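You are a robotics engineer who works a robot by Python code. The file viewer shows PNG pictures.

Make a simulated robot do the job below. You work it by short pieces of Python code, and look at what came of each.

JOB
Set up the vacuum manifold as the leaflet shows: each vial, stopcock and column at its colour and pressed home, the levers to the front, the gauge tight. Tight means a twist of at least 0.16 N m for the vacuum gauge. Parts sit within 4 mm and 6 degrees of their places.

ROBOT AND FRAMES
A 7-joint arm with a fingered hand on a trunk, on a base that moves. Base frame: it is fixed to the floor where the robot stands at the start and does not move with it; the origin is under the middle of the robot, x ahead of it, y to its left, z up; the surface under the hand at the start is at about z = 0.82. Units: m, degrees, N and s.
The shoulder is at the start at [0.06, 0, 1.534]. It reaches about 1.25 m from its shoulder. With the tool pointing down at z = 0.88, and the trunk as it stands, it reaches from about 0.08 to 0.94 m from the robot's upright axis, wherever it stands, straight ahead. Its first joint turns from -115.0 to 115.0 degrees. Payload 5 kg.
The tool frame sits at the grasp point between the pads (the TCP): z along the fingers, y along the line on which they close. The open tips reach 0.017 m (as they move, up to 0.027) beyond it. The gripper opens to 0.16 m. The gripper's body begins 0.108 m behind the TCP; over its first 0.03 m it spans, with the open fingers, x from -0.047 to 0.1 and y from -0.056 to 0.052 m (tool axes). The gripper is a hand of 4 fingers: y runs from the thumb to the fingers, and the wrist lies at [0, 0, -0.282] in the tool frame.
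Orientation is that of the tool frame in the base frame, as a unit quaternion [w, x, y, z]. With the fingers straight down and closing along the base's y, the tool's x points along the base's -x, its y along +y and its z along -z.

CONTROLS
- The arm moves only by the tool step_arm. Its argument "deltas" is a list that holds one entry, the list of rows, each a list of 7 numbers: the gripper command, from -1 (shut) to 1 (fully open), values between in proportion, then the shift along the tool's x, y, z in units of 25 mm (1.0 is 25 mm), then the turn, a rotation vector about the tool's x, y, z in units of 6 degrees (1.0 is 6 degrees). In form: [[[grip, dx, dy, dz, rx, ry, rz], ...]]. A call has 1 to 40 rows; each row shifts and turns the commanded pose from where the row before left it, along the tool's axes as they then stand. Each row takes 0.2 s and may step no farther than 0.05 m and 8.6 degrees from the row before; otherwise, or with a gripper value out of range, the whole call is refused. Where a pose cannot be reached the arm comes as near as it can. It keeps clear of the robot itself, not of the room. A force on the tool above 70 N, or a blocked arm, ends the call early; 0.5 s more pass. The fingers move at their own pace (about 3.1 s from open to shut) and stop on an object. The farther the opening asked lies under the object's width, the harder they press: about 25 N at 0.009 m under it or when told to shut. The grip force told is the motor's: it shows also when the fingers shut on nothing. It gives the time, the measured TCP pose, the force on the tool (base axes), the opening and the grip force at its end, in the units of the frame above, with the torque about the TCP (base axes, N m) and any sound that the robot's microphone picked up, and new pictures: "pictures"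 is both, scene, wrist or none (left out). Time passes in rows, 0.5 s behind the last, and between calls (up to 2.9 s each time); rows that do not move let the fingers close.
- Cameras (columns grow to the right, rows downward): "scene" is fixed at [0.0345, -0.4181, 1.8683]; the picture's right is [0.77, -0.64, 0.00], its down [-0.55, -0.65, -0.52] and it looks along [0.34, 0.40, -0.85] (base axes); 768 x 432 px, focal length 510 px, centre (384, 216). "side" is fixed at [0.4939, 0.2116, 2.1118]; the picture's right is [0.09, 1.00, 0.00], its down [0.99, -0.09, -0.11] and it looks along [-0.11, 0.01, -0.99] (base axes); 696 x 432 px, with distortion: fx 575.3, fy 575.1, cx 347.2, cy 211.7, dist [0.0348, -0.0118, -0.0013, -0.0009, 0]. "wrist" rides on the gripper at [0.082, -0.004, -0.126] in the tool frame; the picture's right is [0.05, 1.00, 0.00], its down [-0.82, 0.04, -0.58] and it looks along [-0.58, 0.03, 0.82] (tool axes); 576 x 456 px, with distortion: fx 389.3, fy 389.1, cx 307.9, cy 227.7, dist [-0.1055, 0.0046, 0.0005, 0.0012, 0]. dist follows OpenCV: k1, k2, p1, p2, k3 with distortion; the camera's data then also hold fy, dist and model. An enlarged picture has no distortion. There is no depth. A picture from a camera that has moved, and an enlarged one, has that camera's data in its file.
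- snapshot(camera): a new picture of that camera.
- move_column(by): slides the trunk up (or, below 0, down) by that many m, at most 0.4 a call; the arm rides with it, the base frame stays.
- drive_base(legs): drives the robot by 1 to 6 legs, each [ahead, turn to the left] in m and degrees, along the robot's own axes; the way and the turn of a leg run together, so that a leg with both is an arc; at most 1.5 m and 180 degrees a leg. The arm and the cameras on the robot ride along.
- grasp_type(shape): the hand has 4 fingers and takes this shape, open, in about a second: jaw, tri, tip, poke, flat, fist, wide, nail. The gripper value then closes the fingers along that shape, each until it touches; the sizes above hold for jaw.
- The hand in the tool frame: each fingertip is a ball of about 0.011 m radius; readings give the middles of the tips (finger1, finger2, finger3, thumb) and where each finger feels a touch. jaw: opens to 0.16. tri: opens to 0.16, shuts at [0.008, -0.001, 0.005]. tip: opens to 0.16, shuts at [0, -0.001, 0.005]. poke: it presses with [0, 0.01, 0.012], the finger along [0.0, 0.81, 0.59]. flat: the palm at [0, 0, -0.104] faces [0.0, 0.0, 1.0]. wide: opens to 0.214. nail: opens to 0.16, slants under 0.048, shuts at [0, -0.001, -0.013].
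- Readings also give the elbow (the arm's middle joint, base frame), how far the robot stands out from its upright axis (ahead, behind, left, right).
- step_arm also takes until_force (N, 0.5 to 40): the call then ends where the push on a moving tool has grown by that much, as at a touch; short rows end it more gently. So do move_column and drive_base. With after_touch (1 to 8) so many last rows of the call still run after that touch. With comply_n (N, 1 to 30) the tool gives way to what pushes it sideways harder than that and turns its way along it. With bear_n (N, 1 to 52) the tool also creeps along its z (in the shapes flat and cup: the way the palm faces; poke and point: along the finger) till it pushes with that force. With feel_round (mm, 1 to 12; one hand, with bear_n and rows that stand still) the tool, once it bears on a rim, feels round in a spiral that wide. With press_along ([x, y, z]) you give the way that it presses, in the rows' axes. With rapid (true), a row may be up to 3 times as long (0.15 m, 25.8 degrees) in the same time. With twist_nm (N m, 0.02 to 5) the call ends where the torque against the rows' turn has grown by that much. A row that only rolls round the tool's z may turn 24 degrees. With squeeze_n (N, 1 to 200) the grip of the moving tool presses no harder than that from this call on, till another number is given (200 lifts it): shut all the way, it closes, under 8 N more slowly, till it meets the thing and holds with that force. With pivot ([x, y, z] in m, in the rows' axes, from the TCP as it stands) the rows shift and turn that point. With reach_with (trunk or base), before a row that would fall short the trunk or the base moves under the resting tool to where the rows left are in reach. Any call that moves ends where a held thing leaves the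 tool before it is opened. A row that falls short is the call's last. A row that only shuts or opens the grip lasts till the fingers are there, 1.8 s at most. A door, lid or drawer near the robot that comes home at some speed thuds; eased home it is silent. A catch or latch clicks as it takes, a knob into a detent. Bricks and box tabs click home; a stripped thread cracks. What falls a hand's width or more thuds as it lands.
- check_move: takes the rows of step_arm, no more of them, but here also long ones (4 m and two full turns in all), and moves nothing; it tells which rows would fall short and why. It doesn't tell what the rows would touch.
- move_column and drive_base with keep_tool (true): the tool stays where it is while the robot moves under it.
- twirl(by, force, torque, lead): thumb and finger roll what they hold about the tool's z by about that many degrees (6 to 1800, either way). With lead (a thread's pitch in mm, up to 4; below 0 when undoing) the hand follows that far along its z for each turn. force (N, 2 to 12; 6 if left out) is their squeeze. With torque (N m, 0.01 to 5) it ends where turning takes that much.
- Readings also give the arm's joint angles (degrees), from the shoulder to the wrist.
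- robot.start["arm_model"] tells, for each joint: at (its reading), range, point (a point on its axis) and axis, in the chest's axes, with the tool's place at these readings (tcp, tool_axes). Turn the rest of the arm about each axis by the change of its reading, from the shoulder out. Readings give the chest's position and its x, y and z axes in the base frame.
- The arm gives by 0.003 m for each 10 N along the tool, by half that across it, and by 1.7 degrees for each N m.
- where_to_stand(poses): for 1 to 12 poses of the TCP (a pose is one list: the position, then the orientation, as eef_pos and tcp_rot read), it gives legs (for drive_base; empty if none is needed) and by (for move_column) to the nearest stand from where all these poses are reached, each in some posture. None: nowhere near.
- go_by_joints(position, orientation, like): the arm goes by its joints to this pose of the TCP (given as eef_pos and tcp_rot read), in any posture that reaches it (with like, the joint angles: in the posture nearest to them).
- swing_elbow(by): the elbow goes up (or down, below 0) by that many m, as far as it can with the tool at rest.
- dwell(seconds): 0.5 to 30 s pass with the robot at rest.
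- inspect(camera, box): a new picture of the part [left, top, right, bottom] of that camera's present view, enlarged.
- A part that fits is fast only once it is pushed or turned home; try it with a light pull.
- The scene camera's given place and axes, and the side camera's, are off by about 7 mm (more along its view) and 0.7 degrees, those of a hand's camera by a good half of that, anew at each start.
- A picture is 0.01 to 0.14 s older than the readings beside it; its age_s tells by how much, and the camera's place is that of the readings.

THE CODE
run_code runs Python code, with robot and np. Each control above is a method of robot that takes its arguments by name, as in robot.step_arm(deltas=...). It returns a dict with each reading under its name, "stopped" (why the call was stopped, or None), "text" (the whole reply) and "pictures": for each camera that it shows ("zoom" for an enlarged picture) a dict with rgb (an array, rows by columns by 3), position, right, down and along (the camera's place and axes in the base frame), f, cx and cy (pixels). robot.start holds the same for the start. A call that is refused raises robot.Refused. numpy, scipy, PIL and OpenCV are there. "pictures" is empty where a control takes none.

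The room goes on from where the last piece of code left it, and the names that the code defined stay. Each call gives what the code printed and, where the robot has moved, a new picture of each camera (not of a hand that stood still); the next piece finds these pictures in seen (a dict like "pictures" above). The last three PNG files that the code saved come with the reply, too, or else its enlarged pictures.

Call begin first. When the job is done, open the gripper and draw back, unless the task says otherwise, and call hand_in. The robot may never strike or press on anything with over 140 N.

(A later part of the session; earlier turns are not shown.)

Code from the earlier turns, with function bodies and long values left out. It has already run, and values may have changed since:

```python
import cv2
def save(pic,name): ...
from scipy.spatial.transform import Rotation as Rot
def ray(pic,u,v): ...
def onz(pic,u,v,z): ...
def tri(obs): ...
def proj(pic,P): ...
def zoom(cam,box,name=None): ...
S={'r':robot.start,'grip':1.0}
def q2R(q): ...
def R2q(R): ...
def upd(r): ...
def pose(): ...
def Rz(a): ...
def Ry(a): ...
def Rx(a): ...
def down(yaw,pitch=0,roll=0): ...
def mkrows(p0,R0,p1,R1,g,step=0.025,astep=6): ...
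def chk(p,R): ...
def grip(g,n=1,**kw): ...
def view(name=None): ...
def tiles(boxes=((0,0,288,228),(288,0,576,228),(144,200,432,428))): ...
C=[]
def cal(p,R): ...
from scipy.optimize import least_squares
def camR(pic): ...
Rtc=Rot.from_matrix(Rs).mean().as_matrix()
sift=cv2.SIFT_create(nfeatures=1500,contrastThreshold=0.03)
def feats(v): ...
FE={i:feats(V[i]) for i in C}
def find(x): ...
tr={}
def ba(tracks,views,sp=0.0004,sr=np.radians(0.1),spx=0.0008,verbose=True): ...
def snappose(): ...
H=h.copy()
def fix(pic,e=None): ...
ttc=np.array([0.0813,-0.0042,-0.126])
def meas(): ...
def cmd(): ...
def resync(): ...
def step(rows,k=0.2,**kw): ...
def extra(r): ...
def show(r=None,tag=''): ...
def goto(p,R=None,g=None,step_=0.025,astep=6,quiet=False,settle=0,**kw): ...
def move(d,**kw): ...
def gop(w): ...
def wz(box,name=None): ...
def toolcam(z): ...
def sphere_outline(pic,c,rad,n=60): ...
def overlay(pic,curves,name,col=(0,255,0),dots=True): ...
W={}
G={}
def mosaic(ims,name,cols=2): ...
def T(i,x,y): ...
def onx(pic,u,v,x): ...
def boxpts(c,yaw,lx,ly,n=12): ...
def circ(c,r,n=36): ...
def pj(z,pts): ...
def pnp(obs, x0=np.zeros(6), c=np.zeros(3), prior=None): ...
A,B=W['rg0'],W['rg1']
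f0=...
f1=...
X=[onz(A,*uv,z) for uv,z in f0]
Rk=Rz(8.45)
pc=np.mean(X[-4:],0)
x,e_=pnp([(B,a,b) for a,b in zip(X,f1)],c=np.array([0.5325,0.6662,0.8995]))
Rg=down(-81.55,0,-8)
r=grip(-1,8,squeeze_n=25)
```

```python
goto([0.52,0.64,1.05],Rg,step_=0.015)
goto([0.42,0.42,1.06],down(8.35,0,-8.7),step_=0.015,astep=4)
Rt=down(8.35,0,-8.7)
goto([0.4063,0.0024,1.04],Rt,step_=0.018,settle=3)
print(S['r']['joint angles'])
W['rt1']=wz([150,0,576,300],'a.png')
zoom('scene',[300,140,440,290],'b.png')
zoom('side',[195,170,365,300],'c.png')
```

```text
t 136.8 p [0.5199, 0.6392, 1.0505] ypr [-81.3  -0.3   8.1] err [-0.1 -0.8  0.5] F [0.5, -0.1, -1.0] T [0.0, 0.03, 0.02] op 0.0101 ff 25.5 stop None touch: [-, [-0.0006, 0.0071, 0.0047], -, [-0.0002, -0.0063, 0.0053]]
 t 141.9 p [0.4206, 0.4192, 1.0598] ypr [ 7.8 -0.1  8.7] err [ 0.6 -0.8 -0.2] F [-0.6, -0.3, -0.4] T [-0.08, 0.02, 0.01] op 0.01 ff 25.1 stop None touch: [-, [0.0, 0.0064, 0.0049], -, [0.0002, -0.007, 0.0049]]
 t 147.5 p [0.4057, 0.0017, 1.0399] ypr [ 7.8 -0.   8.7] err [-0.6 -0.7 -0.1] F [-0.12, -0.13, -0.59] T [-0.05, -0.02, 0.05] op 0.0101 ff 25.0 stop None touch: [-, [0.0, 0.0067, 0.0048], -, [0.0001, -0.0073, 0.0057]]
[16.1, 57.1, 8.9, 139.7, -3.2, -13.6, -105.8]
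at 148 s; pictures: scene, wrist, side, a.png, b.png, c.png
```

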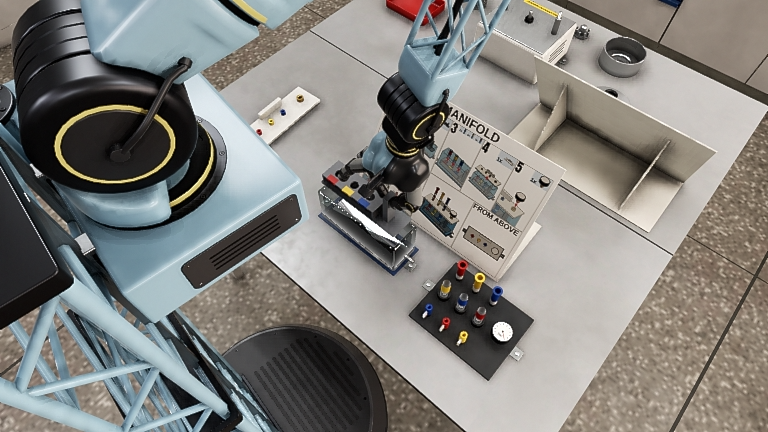

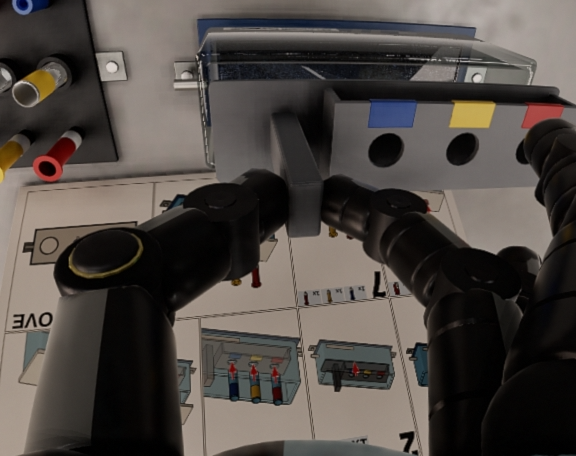

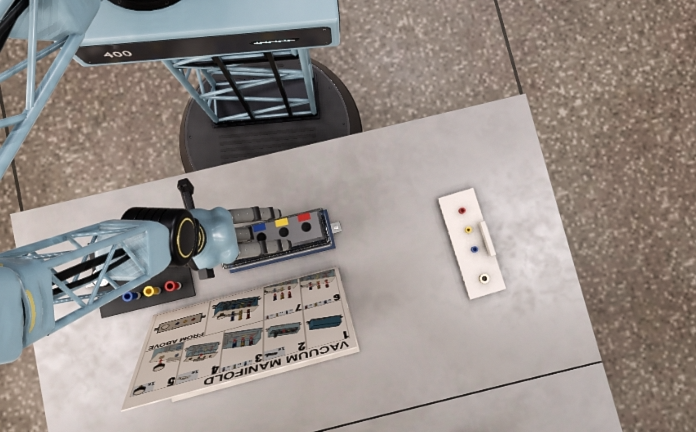

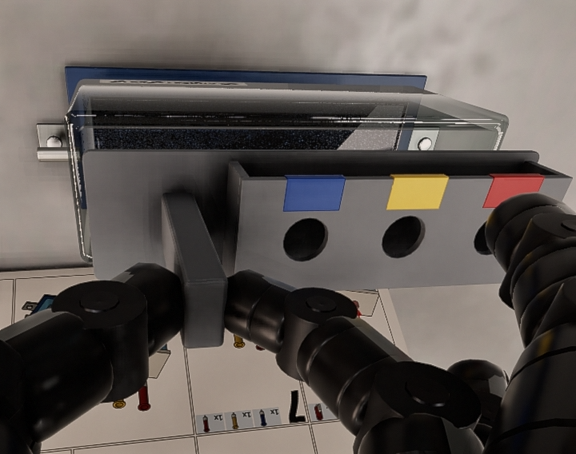

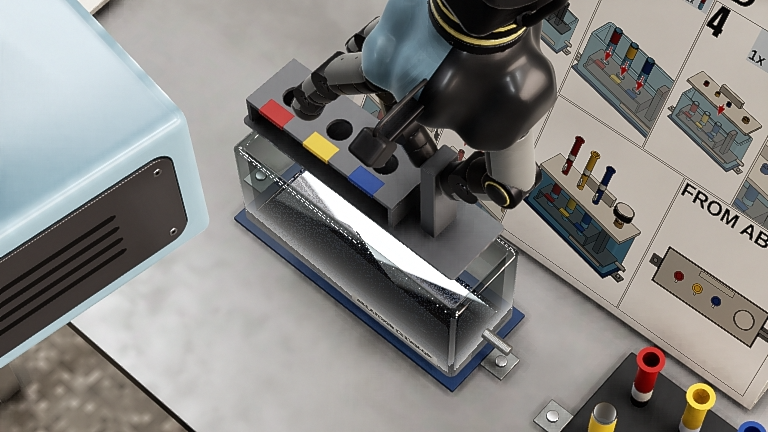

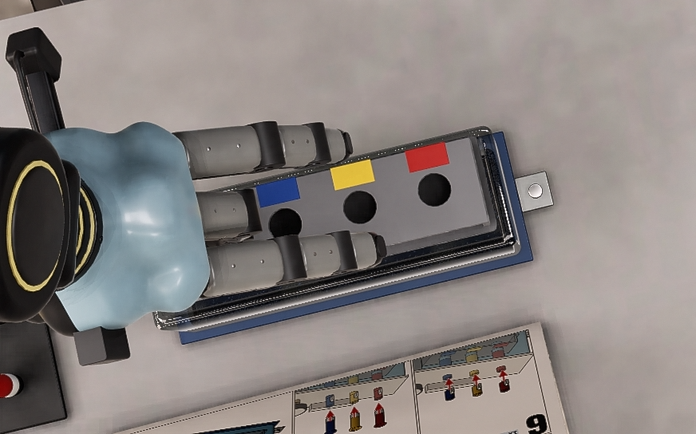

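```python
z=W['rt1']
RM=np.array([(52,0,-55),(97.2,0,-55),(39.8,26,-55),(64.8,26,-55),(64.8,12.4,-55),(39.8,12.4,-55),(85,26,-55),(110,26,-55),(110,12.4,-55),(85,12.4,-55),(130,26,-55),(155,26,-55),(-39,30,-82),(173,30,-82),(-6.3,12.6,0),(6.3,12.6,0),(6.3,-12.6,0),(-6.3,-12.6,0)])/1000
uv=[(305,239),(403,236),(286,177),(344,177),(339,210),(284,211),(393,176),(448,176),(439,209),(387,210),(491,176),(542,176),(82,151),(540,151),(186,281),(226,281),(223,346),(184,346)]
Rk=Rz(98.35); c=np.array([0.4063,0.0024,1.0415])
x,e_=pnp([(z,c+Rk@m,b) for m,b in zip(RM,uv)],c=c); print(np.degrees(Rk.T@x[:3]),x[3:],e_)
Rr=Rot.from_rotvec(x[:3]).as_matrix()@Rk
print('base centre',c+x[3:]+Rr@np.array([0.067,0,-0.0845]))
for k,u in {'bFR':(65,67),'bFL':(426,75),'boltL':(424,144)}.items(): print(k,onz(z,*u,G[k][2]),G[k])
```

```text
[-0.0365 -0.0463  0.0598] [ 0.0008  0.0002 -0.0002] 1.0727728614428564
base centre [0.3974 0.069  0.9569]
bFR [ 0.371  -0.0574  0.826 ] [ 0.3703 -0.0567  0.826 ]
bFL [0.3355 0.1792 0.826 ] [0.3353 0.1811 0.826 ]
boltL [0.3781 0.1987 0.8262] [0.3775 0.1999 0.8262]
at 148 s; pictures: none, as the robot has not moved
```

```python
move([-0.0003,-0.0012,-0.02],step_=0.01)
move([0,0,-0.025],step_=0.003,until_force=2.5,settle=2)
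if not S['r']['stopped']:
    move([0,0,0.9295-S['cp'][2]],step_=0.004,until_force=3,settle=2)
print(S['r']['fingertips'])
W['rt2']=wz([120,0,576,330],'a.png')
zoom('scene',[300,160,440,290],'b.png')
zoom('side',[195,170,365,300],'c.png')
```

```text
t 148.6 p [0.403, -0.0016, 1.019] ypr [ 7.8 -0.   8.7] err [-2.9 -2.7 -1. ] F [0.6, 0.4, -1.0] T [-0.07, -0.02, 0.0] op 0.0101 ff 24.5 stop None touch: [-, [0.0003, 0.0067, 0.0049], -, [0.0001, -0.0066, 0.005]]
 t 150.5 p [0.4045, -0.0009, 1.0054] ypr [ 7.8 -0.   8.7] err [-0.8 -1.4 10.6] F [0.8, 0.0, 0.6] T [0.0, -0.01, 0.0] op 0.0101 ff 25.1 stop stopped in row 7: the force on the tool changed by as much as was asked; the commanded pose now lies on the row's line, as far along as the tool got touch: [-, [0.0, 0.0068, 0.0051], -, [0.0003, -0.0069, 0.0054]] | stopped in row 7: the force on the tool changed by as much as was asked; the commanded pose now lies on the row's line, as far along as the tool got
[[0.0296, 0.095, 0.0044], [0.0003, 0.0141, 0.0066], [-0.0303, 0.1002, 0.0023], [-0.0001, -0.0156, 0.003]]
at 150 s; pictures: scene, wrist, side, a.png, b.png, c.png
```

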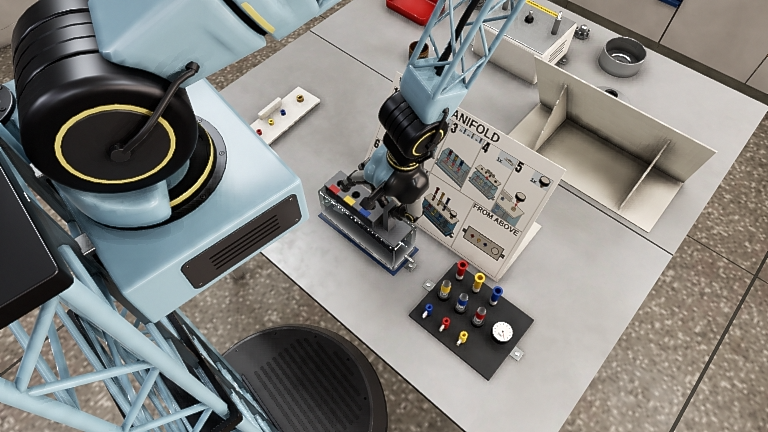

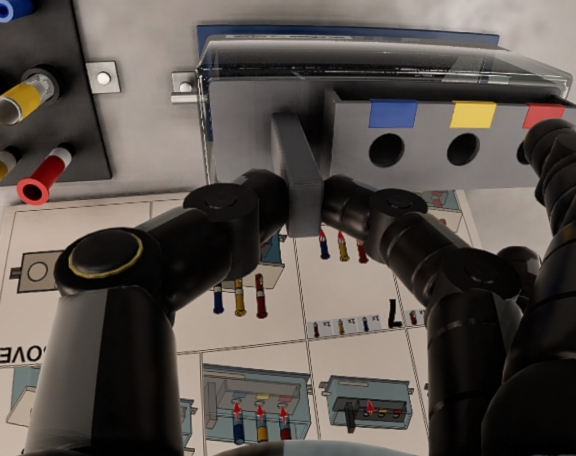

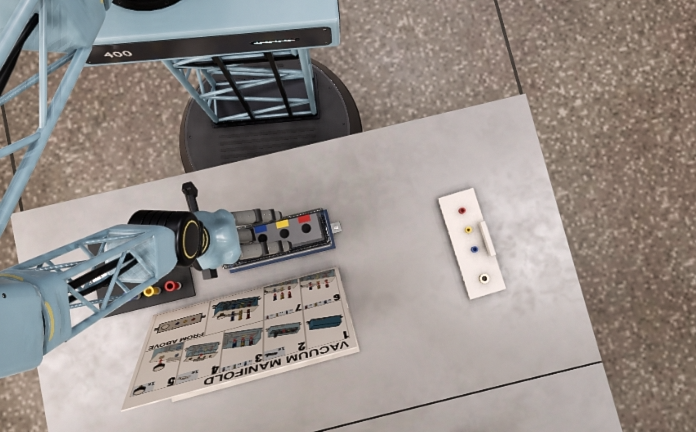

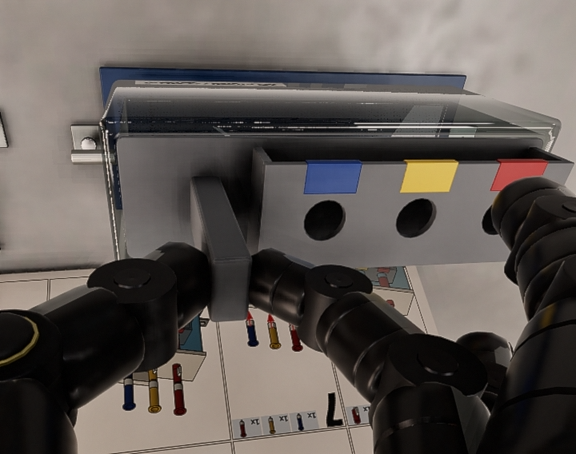

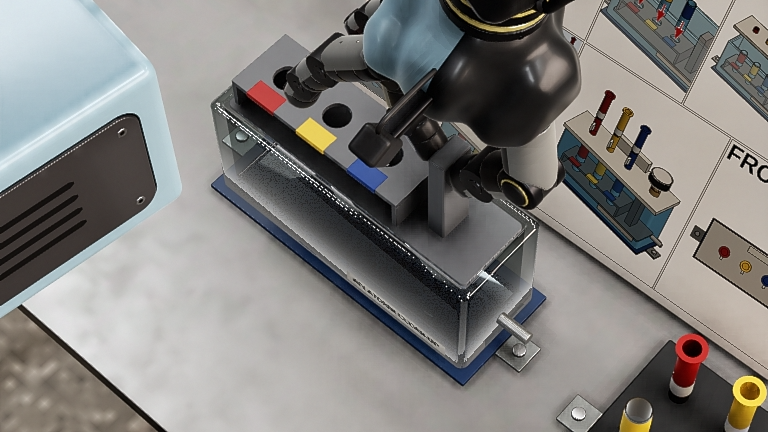

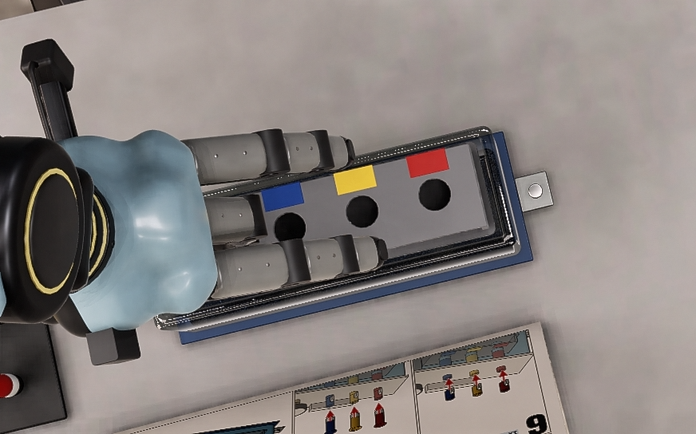

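```python
z=W['rt2']
for k,u in {'bFR':(100,68),'bFL':(466,75)}.items(): print(k,onz(z,*u,G[k][2]),G[k])
print('rack FR',onz(z,115,136,0.925),'deck holes',onz(z,324,220,0.952),onz(z,416,218,0.952))
move([0,0,0.004],settle=1)
goto([0.4058,0.0014,1.0095],settle=3)
move([0,0,-0.015],step_=0.002,until_force=2.5,settle=2)
W['rt2']=wz([120,0,576,330],'a.png')
```

```text
bFR [ 0.3704 -0.0575  0.826 ] [ 0.3703 -0.0567  0.826 ]
bFL [0.3348 0.1803 0.826 ] [0.3353 0.1811 0.826 ]
rack FR [ 0.3823 -0.0436  0.925 ] deck holes [0.3992 0.0522 0.952 ] [0.3929 0.0982 0.952 ]
 t 151.1 p [0.4028, 0.0003, 1.0104] ypr [ 7.8 -0.   8.7] err [-1.8  1.6  0.3] F [-0.4, 0.5, -0.6] T [-0.05, 0.0, -0.01] op 0.01 ff 25.1 stop None touch: [-, [-0.0003, 0.0067, 0.0048], -, [-0.0004, -0.0068, 0.005]]
 t 151.9 p [0.4069, 0.0024, 1.0086] ypr [ 7.8 -0.   8.7] err [ 1.1  1.  -0.9] F [0.03, 0.13, -1.05] T [-0.08, 0.03, -0.01] op 0.01 ff 25.0 stop None touch: [-, [-0.0003, 0.0064, 0.0047], -, [0.0004, -0.0068, 0.0041]]
 t 154.1 p [0.4076, 0.0019, 0.9938] ypr [ 7.8 -0.   8.7] err [ 1.6  0.3 -0.5] F [0.23, 0.31, -1.14] T [-0.09, 0.02, 0.0] op 0.01 ff 25.1 stop None touch: [-, [0.0004, 0.0069, 0.0049], -, [-0.0007, -0.0074, 0.005]]
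at 154 s; pictures: scene, wrist, side, a.png
```

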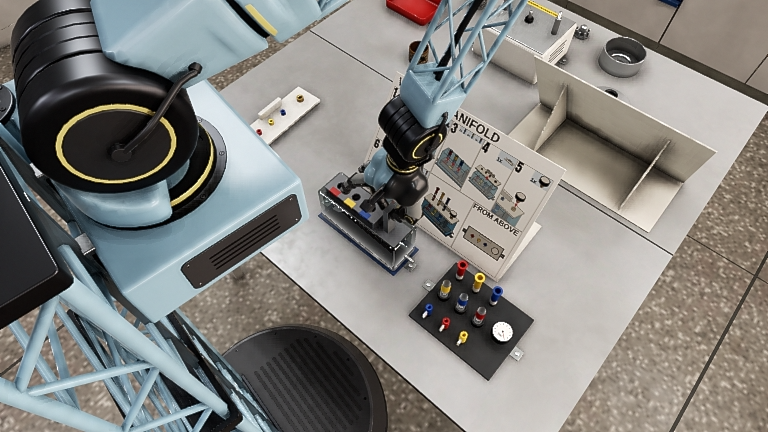

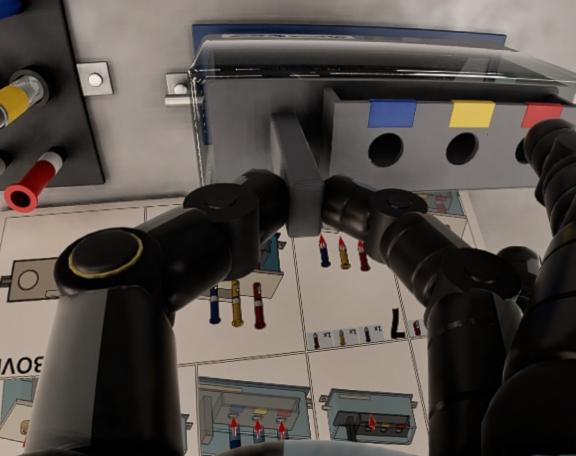

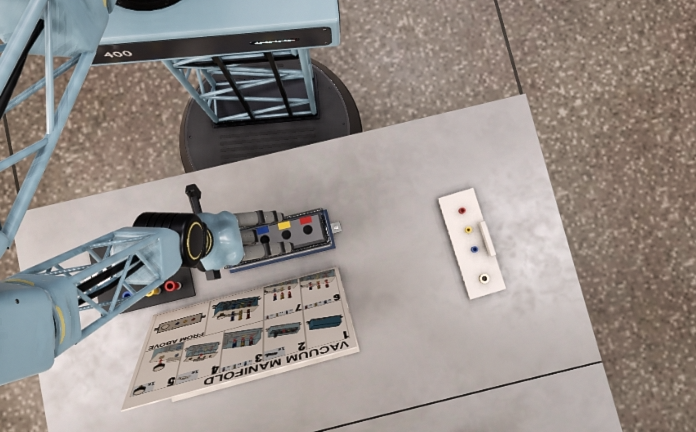

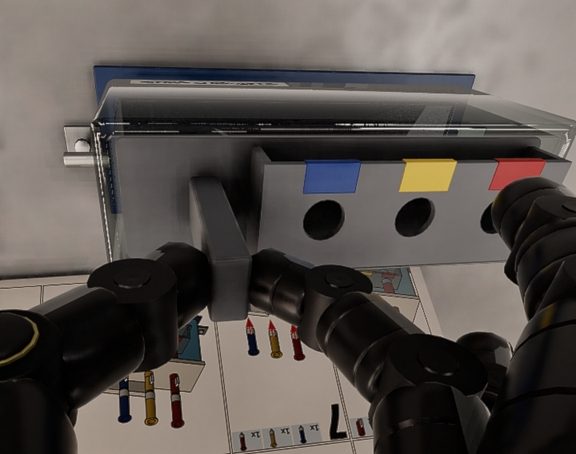

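```python
goto([0.4052,0.0014,0.928],step_=0.004,until_force=3,settle=2)
print(S['r']['fingertips'])
W['rt2']=wz([120,0,576,330],'a.png')
zoom('scene',[300,160,440,290],'b.png')
zoom('side',[195,170,365,300],'c.png')
```

```text
t 158.1 p [0.405, 0.0018, 0.9283] ypr [ 7.8 -0.   8.7] err [-0.2  0.4  0.3] F [0.15, -0.09, -0.97] T [-0.07, 0.03, -0.02] op 0.0101 ff 25.1 stop None touch: [-, [0.0004, 0.0063, 0.005], -, [-0.0006, -0.0074, 0.0049]]
[[0.0296, 0.095, 0.0044], [0.0003, 0.0141, 0.0066], [-0.0303, 0.1002, 0.0023], [-0.0001, -0.0156, 0.003]]
at 158 s; pictures: scene, wrist, side, a.png, b.png, c.png
```

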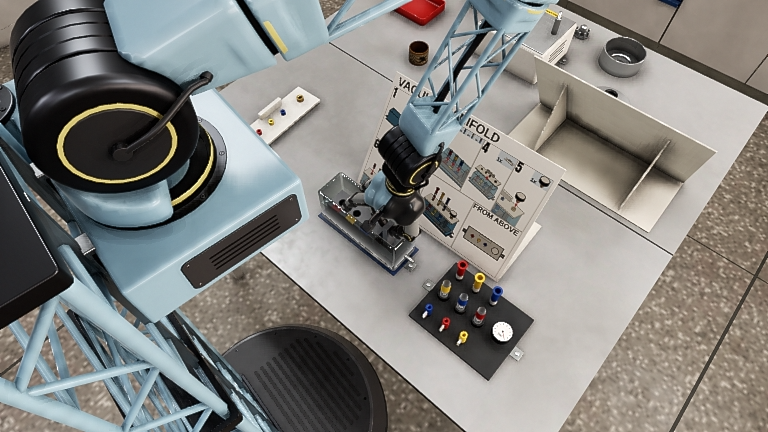

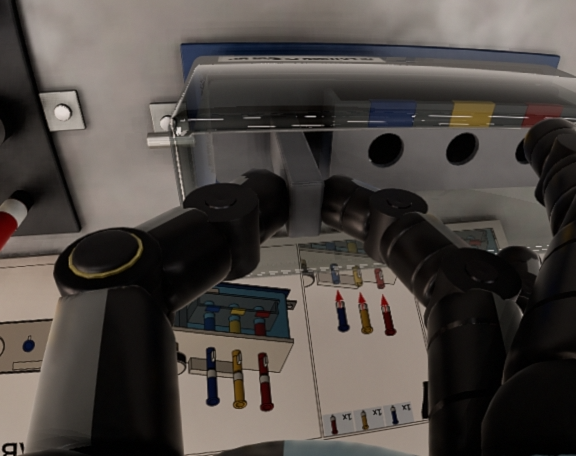

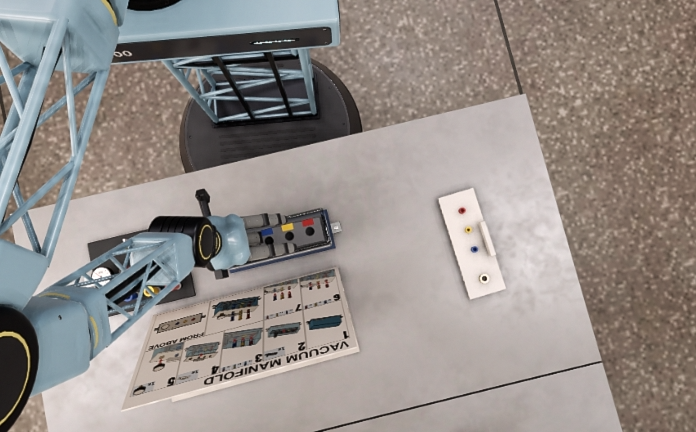

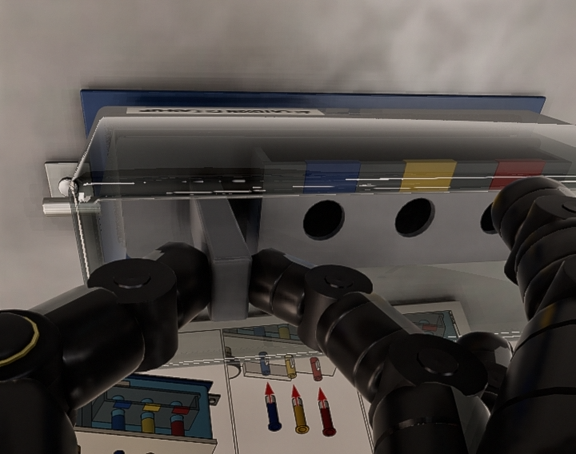

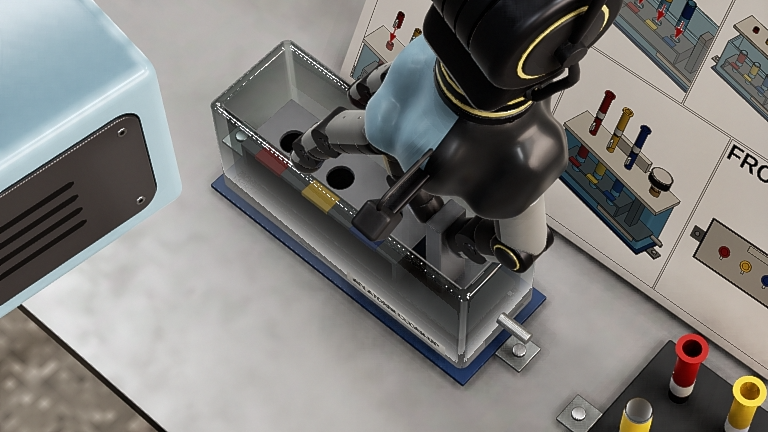

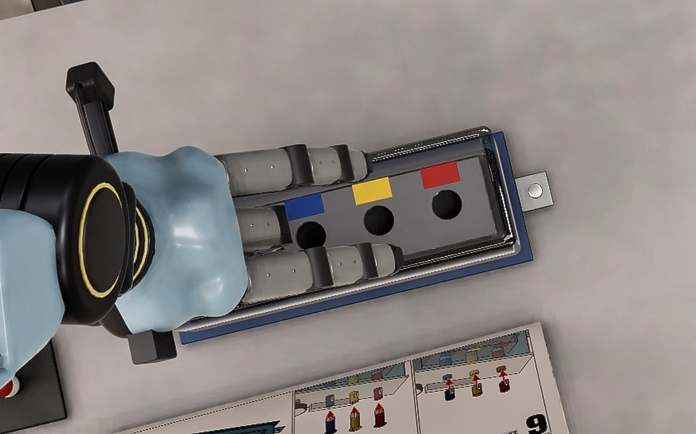

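```python
r=grip(-1,6,squeeze_n=4.5); show(r); print(r['fingertips'])
r=move([0,0,-0.014],step_=0.001,until_force=2.0,settle=2); print(r['fingertips'])
W['rt3']=wz([120,0,576,330],'a.png')
zoom('scene',[300,160,440,290],'b.png')
```

```text
t 159.8 p [0.405, 0.0019, 0.9284] ypr [ 7.8 -0.   8.7] err [-0.2  0.4  0.3] F [0.03, 0.06, -0.98] T [-0.02, -0.01, 0.03] op 0.0096 ff 4.4 stop None touch: [-, [-0.0003, 0.0072, 0.0049], -, [0.0, -0.0076, 0.0059]]
[[0.0299, 0.1, 0.0016], [-0.0006, 0.0146, 0.0059], [-0.0296, 0.0998, 0.0018], [-0.0006, -0.0173, 0.0038]]
 t 161.3 p [0.4059, 0.0022, 0.9236] ypr [ 7.8 -0.   8.7] err [0.7 0.7 9.5] F [1.4, 0.0, 0.3] T [-0.07, 0.01, -0.02] op 0.0094 ff 5.1 stop stopped in row 5: the force on the tool changed by as much as was asked; the commanded pose now lies on the row's line, as far along as the tool got touch: [-, [-0.0002, 0.0071, 0.0057], -, [0.0004, -0.007, 0.0063]] | stopped in row 5: the force on the tool changed by as much as was asked; the commanded pose now lies on the row's line, as far along as the tool got
[[0.0298, 0.1017, 0.0007], [-0.0006, 0.0146, 0.0059], [-0.0304, 0.1023, 0.0007], [-0.0006, -0.0173, 0.0038]]
at 161 s; pictures: scene, wrist, side, a.png, b.png
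```

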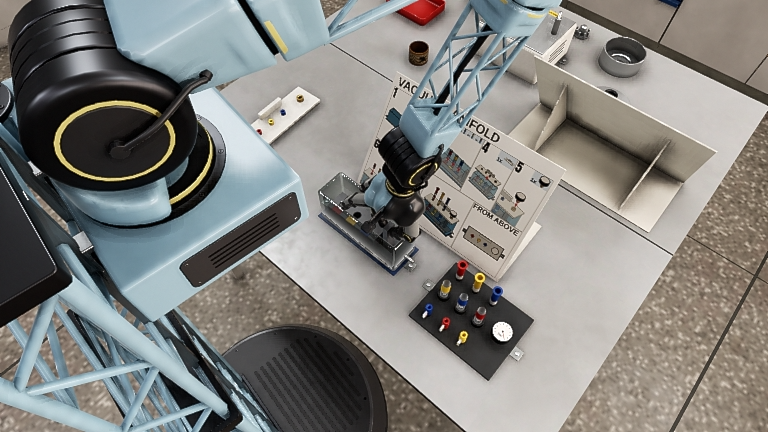

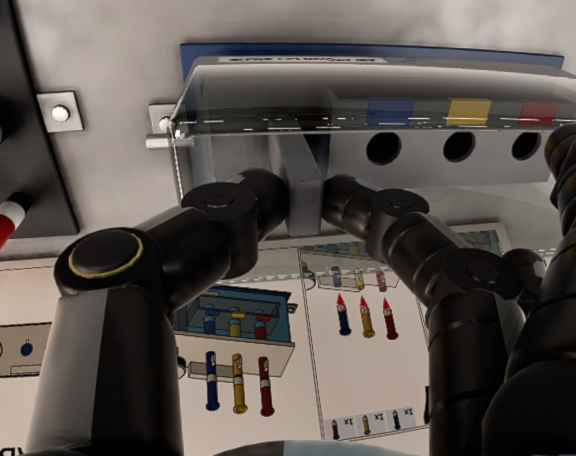

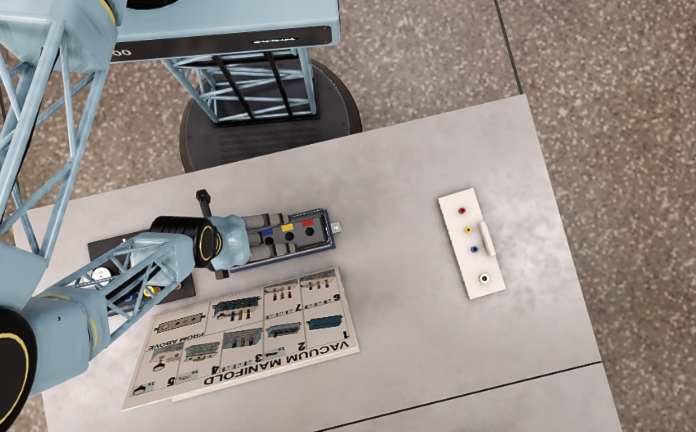

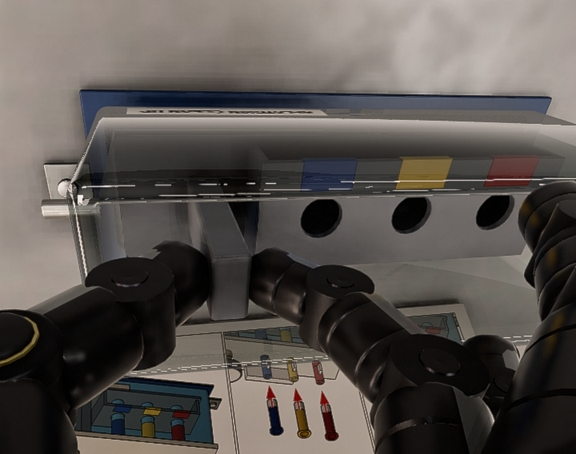

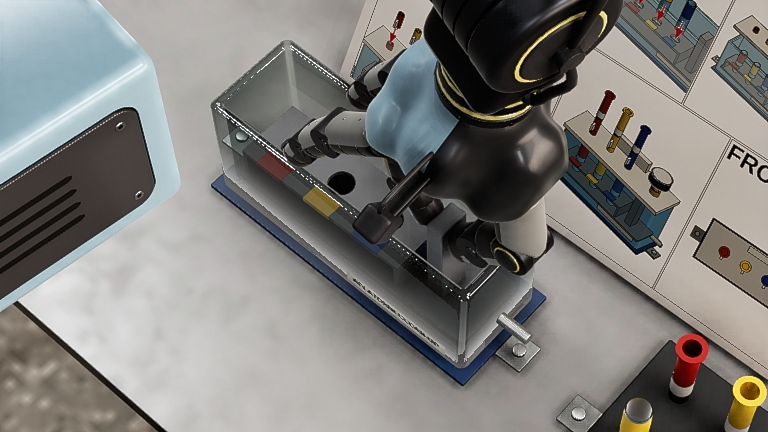

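```python
r=grip(-1,6,squeeze_n=2.5); show(r); print(r['fingertips'])
r=move([0,0,-0.006],step_=0.001,until_force=2.5,settle=2); print(r['fingertips'])
W['rt3']=wz([120,0,576,330],'a.png')
r=grip(-1,6,squeeze_n=1); show(r)
r=grip(gop(0.018),3); show(r); print(r['fingertips'])
r=move([0,0,0.03],step_=0.006,until_force=4)
goto([0.385,0.06,0.99],down(8.35),g=gop(0.12),settle=5)
W['rin1']=wz([60,0,560,260],'b.png')
zoom('side',[205,190,350,285],'c.png')
```

```text
t 162.6 p [0.4058, 0.0023, 0.9238] ypr [ 7.8 -0.   8.7] err [-0.  -0.  -0.4] F [-0.02, 1.19, 0.13] T [-0.05, -0.01, -0.01] op 0.0098 ff 2.5 stop None touch: [-, [-0.0002, 0.0073, 0.0055], -, [0.0, -0.007, 0.006]]
[[0.0293, 0.1123, -0.0042], [0.0007, 0.0168, 0.0074], [-0.03, 0.1107, -0.0047], [-0.0006, -0.0173, 0.0038]]
 t 163.9 p [0.4057, 0.0025, 0.9235] ypr [ 7.8 -0.   8.7] err [-0.1  0.2  5.3] F [1.1, 1.7, 0.4] T [-0.06, 0.0, 0.06] op 0.0096 ff 2.3 stop stopped in row 4: the force on the tool changed by as much as was asked; the commanded pose now lies on the row's line, as far along as the tool got touch: [-, [0.0, 0.0069, 0.0047], -, [-0.0002, -0.0066, 0.0059]] | stopped in row 4: the force on the tool changed by as much as was asked; the commanded pose now lies on the row's line, as far along as the tool got
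[[0.0305, 0.1132, -0.0047], [0.0007, 0.0168, 0.0074], [-0.0306, 0.113, -0.0039], [-0.0006, -0.0173, 0.0038]]
 t 165.2 p [0.4056, 0.0023, 0.9236] ypr [ 7.8 -0.   8.7] err [ 0.  -0.3 -0.5] F [-0.03, 1.62, 0.4] T [-0.08, -0.03, -0.01] op 0.0095 ff 0.9 stop None touch: [-, [0.0002, 0.0074, 0.0047], -, [0.0004, -0.0384, -0.0071]]
 t 167.1 p [0.4048, 0.0026, 0.9253] ypr [8.1 0.1 8.5] err [-0.8 -0.   1.2] F [-0.13, 2.56, 2.31] T [-0.17, -0.02, 0.03] op 0.018 ff 0.1 stop None touch: [-, -, -, [-0.0004, -0.0411, -0.0056]]
[[0.0304, 0.1171, -0.0079], [-0.0003, 0.02, 0.0072], [-0.0297, 0.1189, -0.0105], [0.0003, -0.0223, 0.0038]]
 t 168.8 p [0.4061, 0.0006, 0.9535] ypr [ 8.5 -0.1  8.9] err [ 0.5 -2.  -0.6] F [-0.3, 0.7, 0.1] T [0.03, -0.03, 0.0] op 0.0173 ff 0.1 stop None 
 t 170.9 p [0.3847, 0.0596, 0.9886] ypr [ 8.8 -0.1  0.1] err [-0.3 -0.4 -1.4] F [0.12, -0.16, 0.18] T [0.02, 0.02, 0.01] op 0.1163 ff 0.1 stop None
at 171 s; pictures: scene, wrist, side, a.png, b.png, c.png
```

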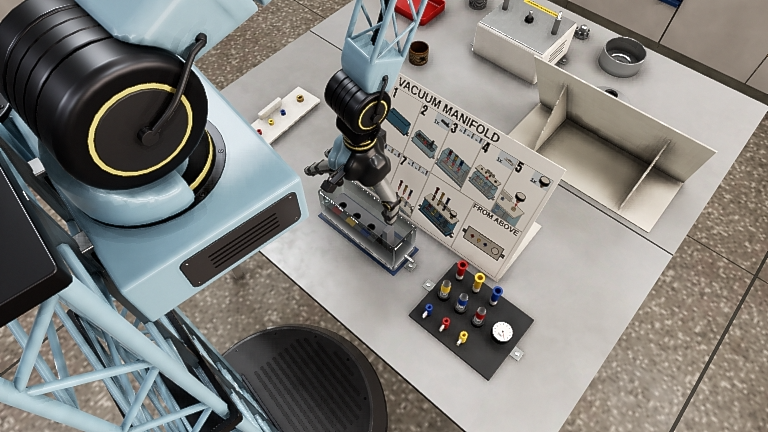

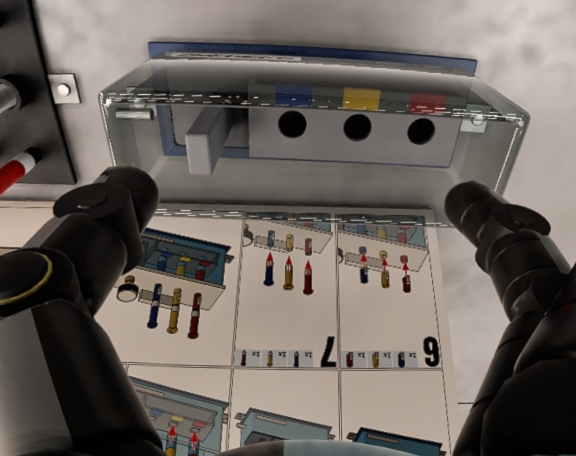

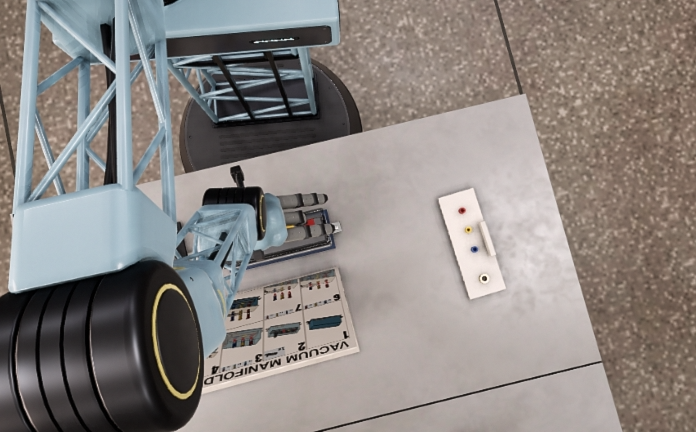

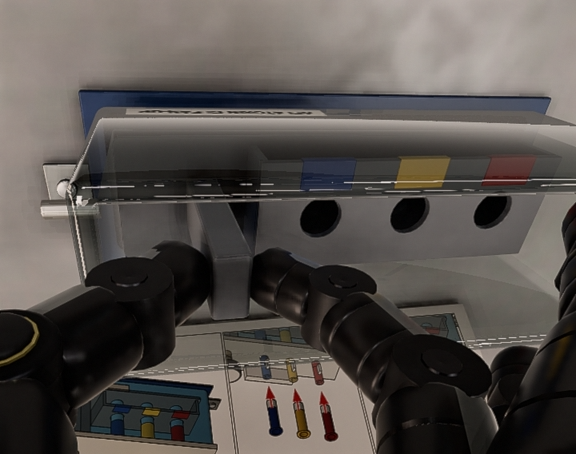

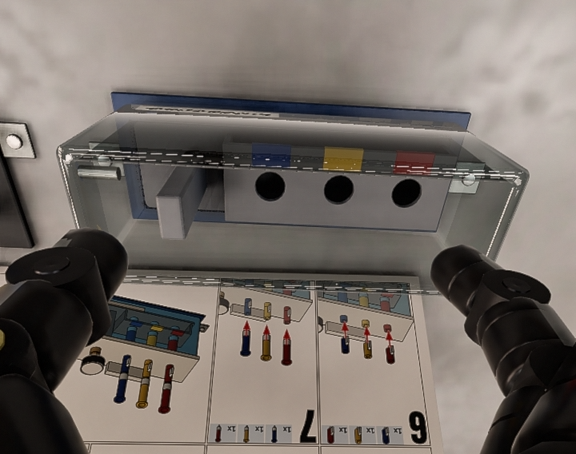

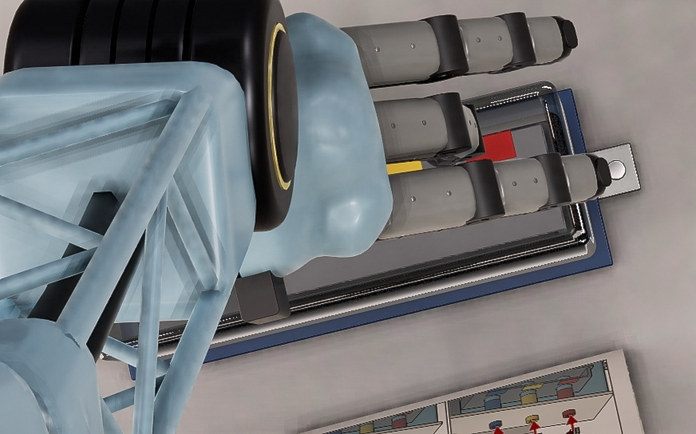

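```python
# map of fixed features with their descriptors
tr2=[];td=[]
for t in tr.values():
    d={}
    for a,i in t: d.setdefault(a,[]).append(FE[a][0][i])
    if len(d)<3: continue
    if any(np.ptp(np.array(x),axis=0).max()>0.004 for x in d.values()): continue
    tr2.append({a:np.mean(x,0) for a,x in d.items()}); td.append([FE[a][1][i] for a,i in t])
h2,EE,XM,rr,ip=ba(tr2,C,verbose=False); print(np.degrees(h2[:3]),h2[3:])
err=np.array([np.linalg.norm(rr[ip==k],axis=1).max() for k in range(len(XM))])
good=err<0.9
sel=good&(XM[:,0]>0.47)&(XM[:,2]>0.84)&(XM[:,2]<1.1)&(abs(XM[:,1])<0.25)
for it in range(6):
    c0=XM[sel].mean(0); n0=np.linalg.svd(XM[sel]-c0)[2][2]; dd=(XM-c0)@n0
    sel=good&(abs(dd)<max(0.0012,0.02/(it+1)**2))&(XM[:,2]>0.825)
print(sel.sum(),good.sum(),c0,n0,np.std(dd[sel]),XM[sel].min(0),XM[sel].max(0))
LP=(c0,n0)
MX=[];MD=[]
for k in np.where(sel)[0]:
    for d in td[k]: MX.append(XM[k]); MD.append(d)
MX=np.array(MX); MD=np.array(MD,np.float32)
def locate(boxes=((130,215,470,440),),verbose=True,extra_pics=(),sp=0.0012,sr=0.15):
    obs=[];z0=None
    for z in [zoom('wrist',b) for b in boxes]+list(extra_pics):
        zf=fix(z); z0=z0 or zf
        g=cv2.cvtColor(np.asarray(z['rgb']).astype(np.uint8),cv2.COLOR_RGB2GRAY)
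        k,d=sift.detectAndCompute(g,None)
        if d is None: continue
        kp=np.array([((q.pt[0]-0.25-z['cx'])/z['f'],(q.pt[1]-0.25-z['cy'])/z['f']) for q in k])
        c=(MX-zf['position'])@camR(zf); pm=c[:,:2]/c[:,2:]
        D=np.linalg.norm(pm[:,None]-kp[None],axis=2)
        best={}
        for i,j in zip(*np.where(D<0.018)):
            s=np.linalg.norm(MD[i]-d[j])
            if s<220 and s<best.get(j,(1e9,))[0]: best[j]=(s,i)
        obs+=[(*MX[i],*kp[j]) for j,(s,i) in best.items()]
    obs=np.array(obs)
    if len(obs)<8:
        if verbose: print('locate: too few',len(obs))
        S['E']=np.zeros(6); return S['E']
    R0=camR(z0);T0=z0['position']
    def res(e):
        R=R0@Rot.from_rotvec(e[:3]).as_matrix(); c=(obs[:,:3]-(T0+R0@e[3:]))@R
        r=(c[:,:2]/c[:,2:]-obs[:,3:])/0.001
        n=np.linalg.norm(r,axis=1,keepdims=True); r=r*np.sqrt(np.log1p(n**2+1e-12)/(n**2+1e-12))
        return np.r_[r.ravel(),e[:3]/np.radians(sr),e[3:]/sp]
    s=least_squares(res,np.zeros(6),x_scale=[.002]*3+[.001]*3); e=s.x
    n=np.linalg.norm(s.fun[:-6].reshape(-1,2),axis=1)
    Rc=R0@Rot.from_rotvec(e[:3]).as_matrix(); Tc=T0+R0@e[3:]
    Rm=Rtc@Rot.from_rotvec(H[:3]).as_matrix(); tm=ttc+Rtc@H[3:]
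    S['vR']=Rc@Rm.T; S['vp']=Tc-S['vR']@tm; S['E']=e
    if verbose: print('locate n',len(obs),'inl',(n<0.9).sum(),'med',round(float(np.median(n)),2),'drot',np.round(np.degrees(e[:3]),2),'tcp',S['vp'],'vs cmd',np.round((S['vp']-S['cp'])*1000,1))
    return e
def wzl(box,name=None):
    z=fix(zoom('wrist',box),S['E'])
    if name: save(z,name)
    return z
def blob(z,P,rad,thr=None,dark=True,chan=None):
    # centre of a dark blob about the world point P, taken on the plane of P
    im=np.asarray(z['rgb']).astype(float); g=im.mean(2) if chan is None else im[...,chan]
    n=161; s=rad*1.8/80
    ii,jj=np.meshgrid(np.arange(n)-80,np.arange(n)-80,indexing='ij')
    Q=np.stack([P[0]+ii*s,P[1]+jj*s,np.full(ii.shape,P[2])],-1); c=(Q-z['position'])@camR(z)
    u=(z['cx']+z['f']*c[...,0]/c[...,2]).astype(np.float32); v=(z['cy']+z['f']*c[...,1]/c[...,2]).astype(np.float32)
    t=cv2.remap(g.astype(np.float32),u,v,cv2.INTER_LINEAR); return t,s
VW=[]
for p,R in [([0.385,0.09,0.99],down(8.35)),([0.39,0.05,0.99],down(40)),([0.385,0.14,0.99],down(-25)),([0.36,0.09,0.98],down(8.35,12))]:
    goto(p,R,g=1.0,settle=3); locate(); VW.append(wzl([150,20,480,240]))
mosaic(VW,'a.png')
```

```text
[0.0578 0.2832 0.4848] [ 0.0014  0.0029 -0.0045]
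450 472 [ 0.5638 -0.0342  0.9305] [-0.8541 -0.1432  0.5   ] 0.00030986090856722966 [ 0.4714 -0.1982  0.8337] [0.6353 0.187  1.0455]
 t 172.0 p [0.3845, 0.0884, 0.9896] ypr [ 8.3 -0.   0.1] err [-0.5 -1.6 -0.4] F [-0.19, -0.12, 0.11] T [0.01, 0.02, 0.03] op 0.1599 ff 0.0 stop None 
locate n 92 inl 82 med 0.27 drot [-0.02  0.03  0.01] tcp [0.3843 0.0885 0.9908] vs cmd [-0.6 -1.1  0.8]
 t 174.0 p [0.3893, 0.0493, 0.9911] ypr [40.1 -0.3  0. ] err [-0.7 -0.7  1.1] F [0.04, -0.42, 0.17] T [0.0, 0.05, 0.0] op 0.1599 ff 0.1 stop None 
locate n 67 inl 66 med 0.25 drot [-0.03  0.06  0.02] tcp [0.3894 0.0485 0.9904] vs cmd [-0.5 -1.3  0.2]
 t 176.9 p [0.3846, 0.1404, 0.9905] ypr [-25.   -0.2   0.3] err [-0.4  0.4  0.5] F [0.11, -0.24, -0.06] T [0.01, -0.01, 0.01] op 0.1599 ff 0.0 stop None 
locate n 93 inl 83 med 0.34 drot [-0.05 -0.06 -0.  ] tcp [0.3837 0.1403 0.9906] vs cmd [-1.2  0.2  0.5]
 t 178.8 p [0.3605, 0.0887, 0.98] ypr [ 8.4 12.2  0.2] err [ 0.5 -1.3 -0. ] F [-0.1, -0.41, 0.05] T [0.0, 0.02, -0.02] op 0.1599 ff 0.0 stop None 
locate n 63 inl 56 med 0.37 drot [-0.03 -0.02  0.02] tcp [0.3591 0.0881 0.9813] vs cmd [-1.  -1.6  1.3]
at 179 s; pictures: scene, wrist, side, a.png
```

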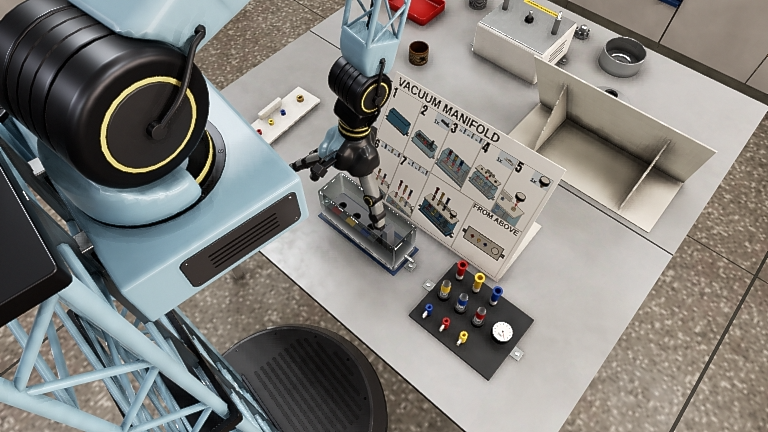

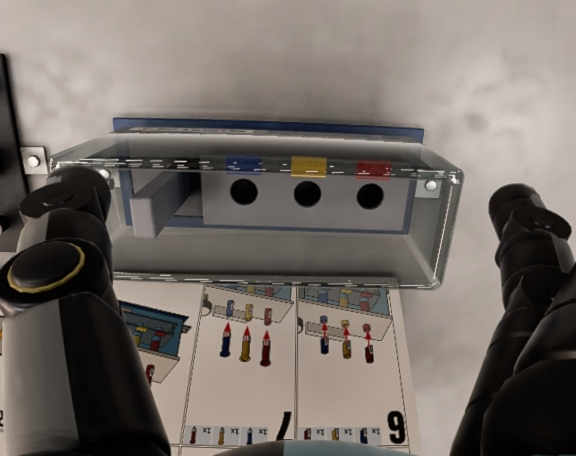

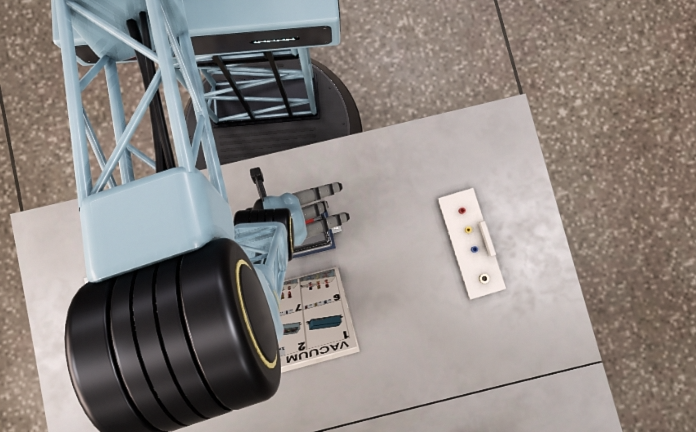

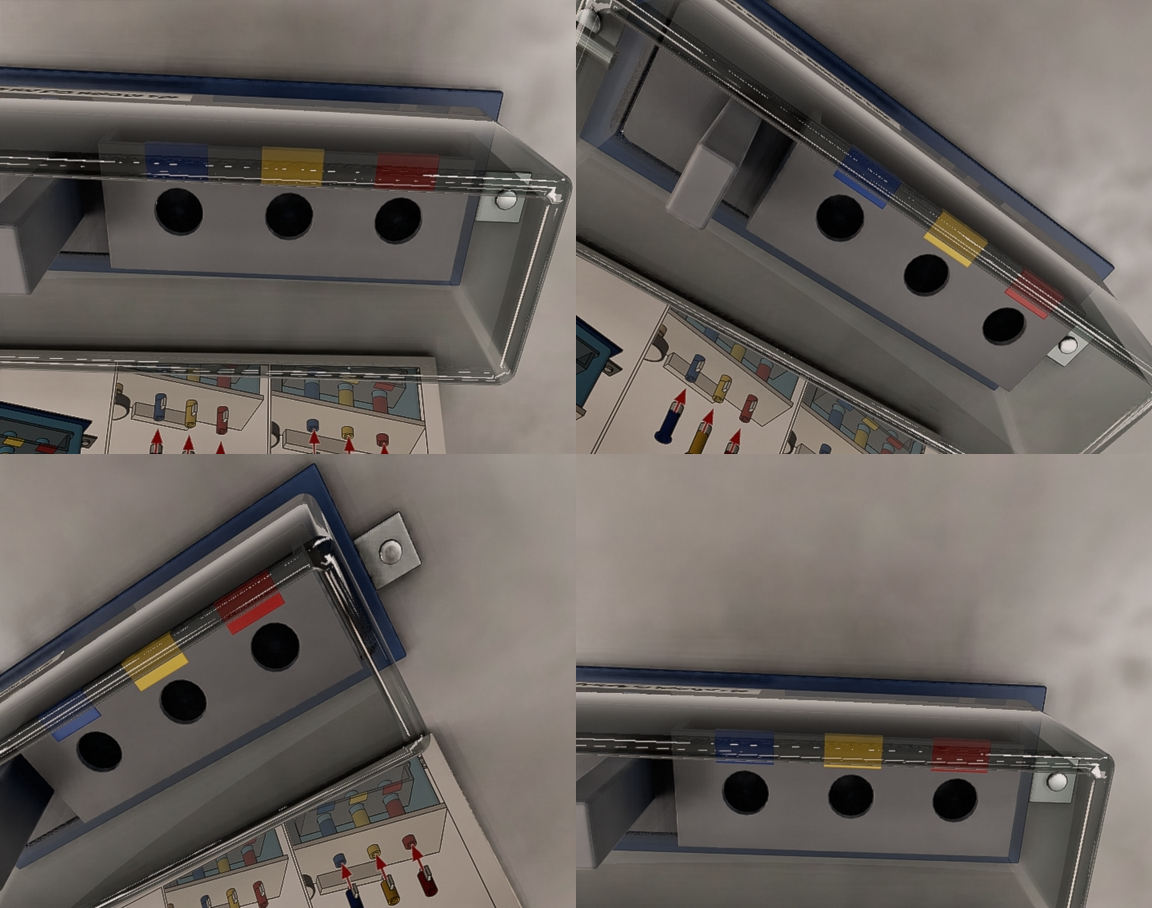

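```python
def projN(z,Q):
    c=(np.asarray(Q)-z['position'])@camR(z); return np.stack([z['cx']+z['f']*c[...,0]/c[...,2],z['cy']+z['f']*c[...,1]/c[...,2]],-1)
def samp(z,uv):
    im=np.asarray(z['rgb']).astype(np.float32)
    return cv2.remap(im,uv[...,0].astype(np.float32),uv[...,1].astype(np.float32),cv2.INTER_LINEAR,borderValue=np.nan)
def edges(z,c,r,w,sign=0,n=72,angs=None):
    t=np.linspace(0,2*np.pi,n,endpoint=False) if angs is None else angs; rs=np.linspace(r-w,r+w,41)
    Q=np.array(c)+rs[None,:,None]*np.stack([np.cos(t),np.sin(t),0*t],-1)[:,None,:]
    uv=projN(z,Q); I=samp(z,uv); d=np.diff(I,axis=1)
    g=np.linalg.norm(d,axis=2) if sign==0 else sign*d.mean(2)
    g=np.nan_to_num(g); g=cv2.GaussianBlur(g,(5,1),1.2); k=g.argmax(1); out=[]
    for i in range(len(t)):
        if 0<k[i]<39 and g[i,k[i]]>0.3*np.median(g.max(1)): out.append((uv[i,k[i]]+uv[i,k[i]+1])/2)
    return np.array(out).reshape(-1,2)
def fitcirc(zs,c,r,w=0.002,sign=0,fixz=False,fixr=False,its=3):
    c=np.array(c,float)
    for it in range(its):
        E=[(z,edges(z,c,r,w if it==0 else max(w/2,0.0007),sign)) for z in zs]
        rays=[]
        for z,e in E:
            d=np.c_[(e[:,0]-z['cx'])/z['f'],(e[:,1]-z['cy'])/z['f'],np.ones(len(e))]@camR(z).T; rays.append((z['position'],d))
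        def res(x):
            zz=c[2] if fixz else x[2]; rr=r if fixr else x[3]
            return np.concatenate([np.linalg.norm((o+d*((zz-o[2])/d[:,2:]))[:,:2]-x[:2],axis=1)-rr for o,d in rays])*1000
        s=least_squares(res,np.r_[c,r],loss='cauchy',f_scale=0.12,x_scale=0.001)
        c=np.array([s.x[0],s.x[1],c[2] if fixz else s.x[2]]); r=r if fixr else s.x[3]
    return c,r,float(np.median(abs(s.fun))),len(s.fun)
E1=Rz(8.35)[:,0];E2=Rz(8.35)[:,1]; TC=np.array([0.3966,0.0687,0])
HO={}
for k,uv in {'b':[(178,212),(840-576,217),(99,751-454),(745-576,793-454)],'y':[(289,216),(926-576,274),(183,702-454),(851-576,796-454)],'r':[(398,220),(1004-576,325),(275,647-454),(955-576,799-454)]}.items():
    p,e_=tri([(z,*u) for z,u in zip(VW,uv)]); c,r_,m,n=fitcirc(VW,p,0.0095,sign=1); HO[k]=c
    print(k,p,e_,c,r_,m,n,'in tank',np.round([(c-TC)@E1*1000,(c-TC)@E2*1000],1))
```

```text
b [0.3981 0.0545 0.8639] [0.29, 0.43, 0.15, 0.29] [0.3981 0.0546 0.8644] 0.00983849982461854 0.08248325449239108 288 in tank [ -0.5 -14.2]
y [0.3915 0.0991 0.8636] [0.1, 0.35, 0.3, 0.14] [0.3915 0.099  0.8645] 0.009824825105604148 0.08219281767416799 283 in tank [-0.6 30.8]
r [0.3847 0.1436 0.8636] [0.09, 0.34, 0.4, 0.16] [0.385  0.1436 0.8644] 0.00980032231243758 0.10777941560707015 287 in tank [-0.6 75.7]
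at 179 s; pictures: none, as the robot has not moved
```

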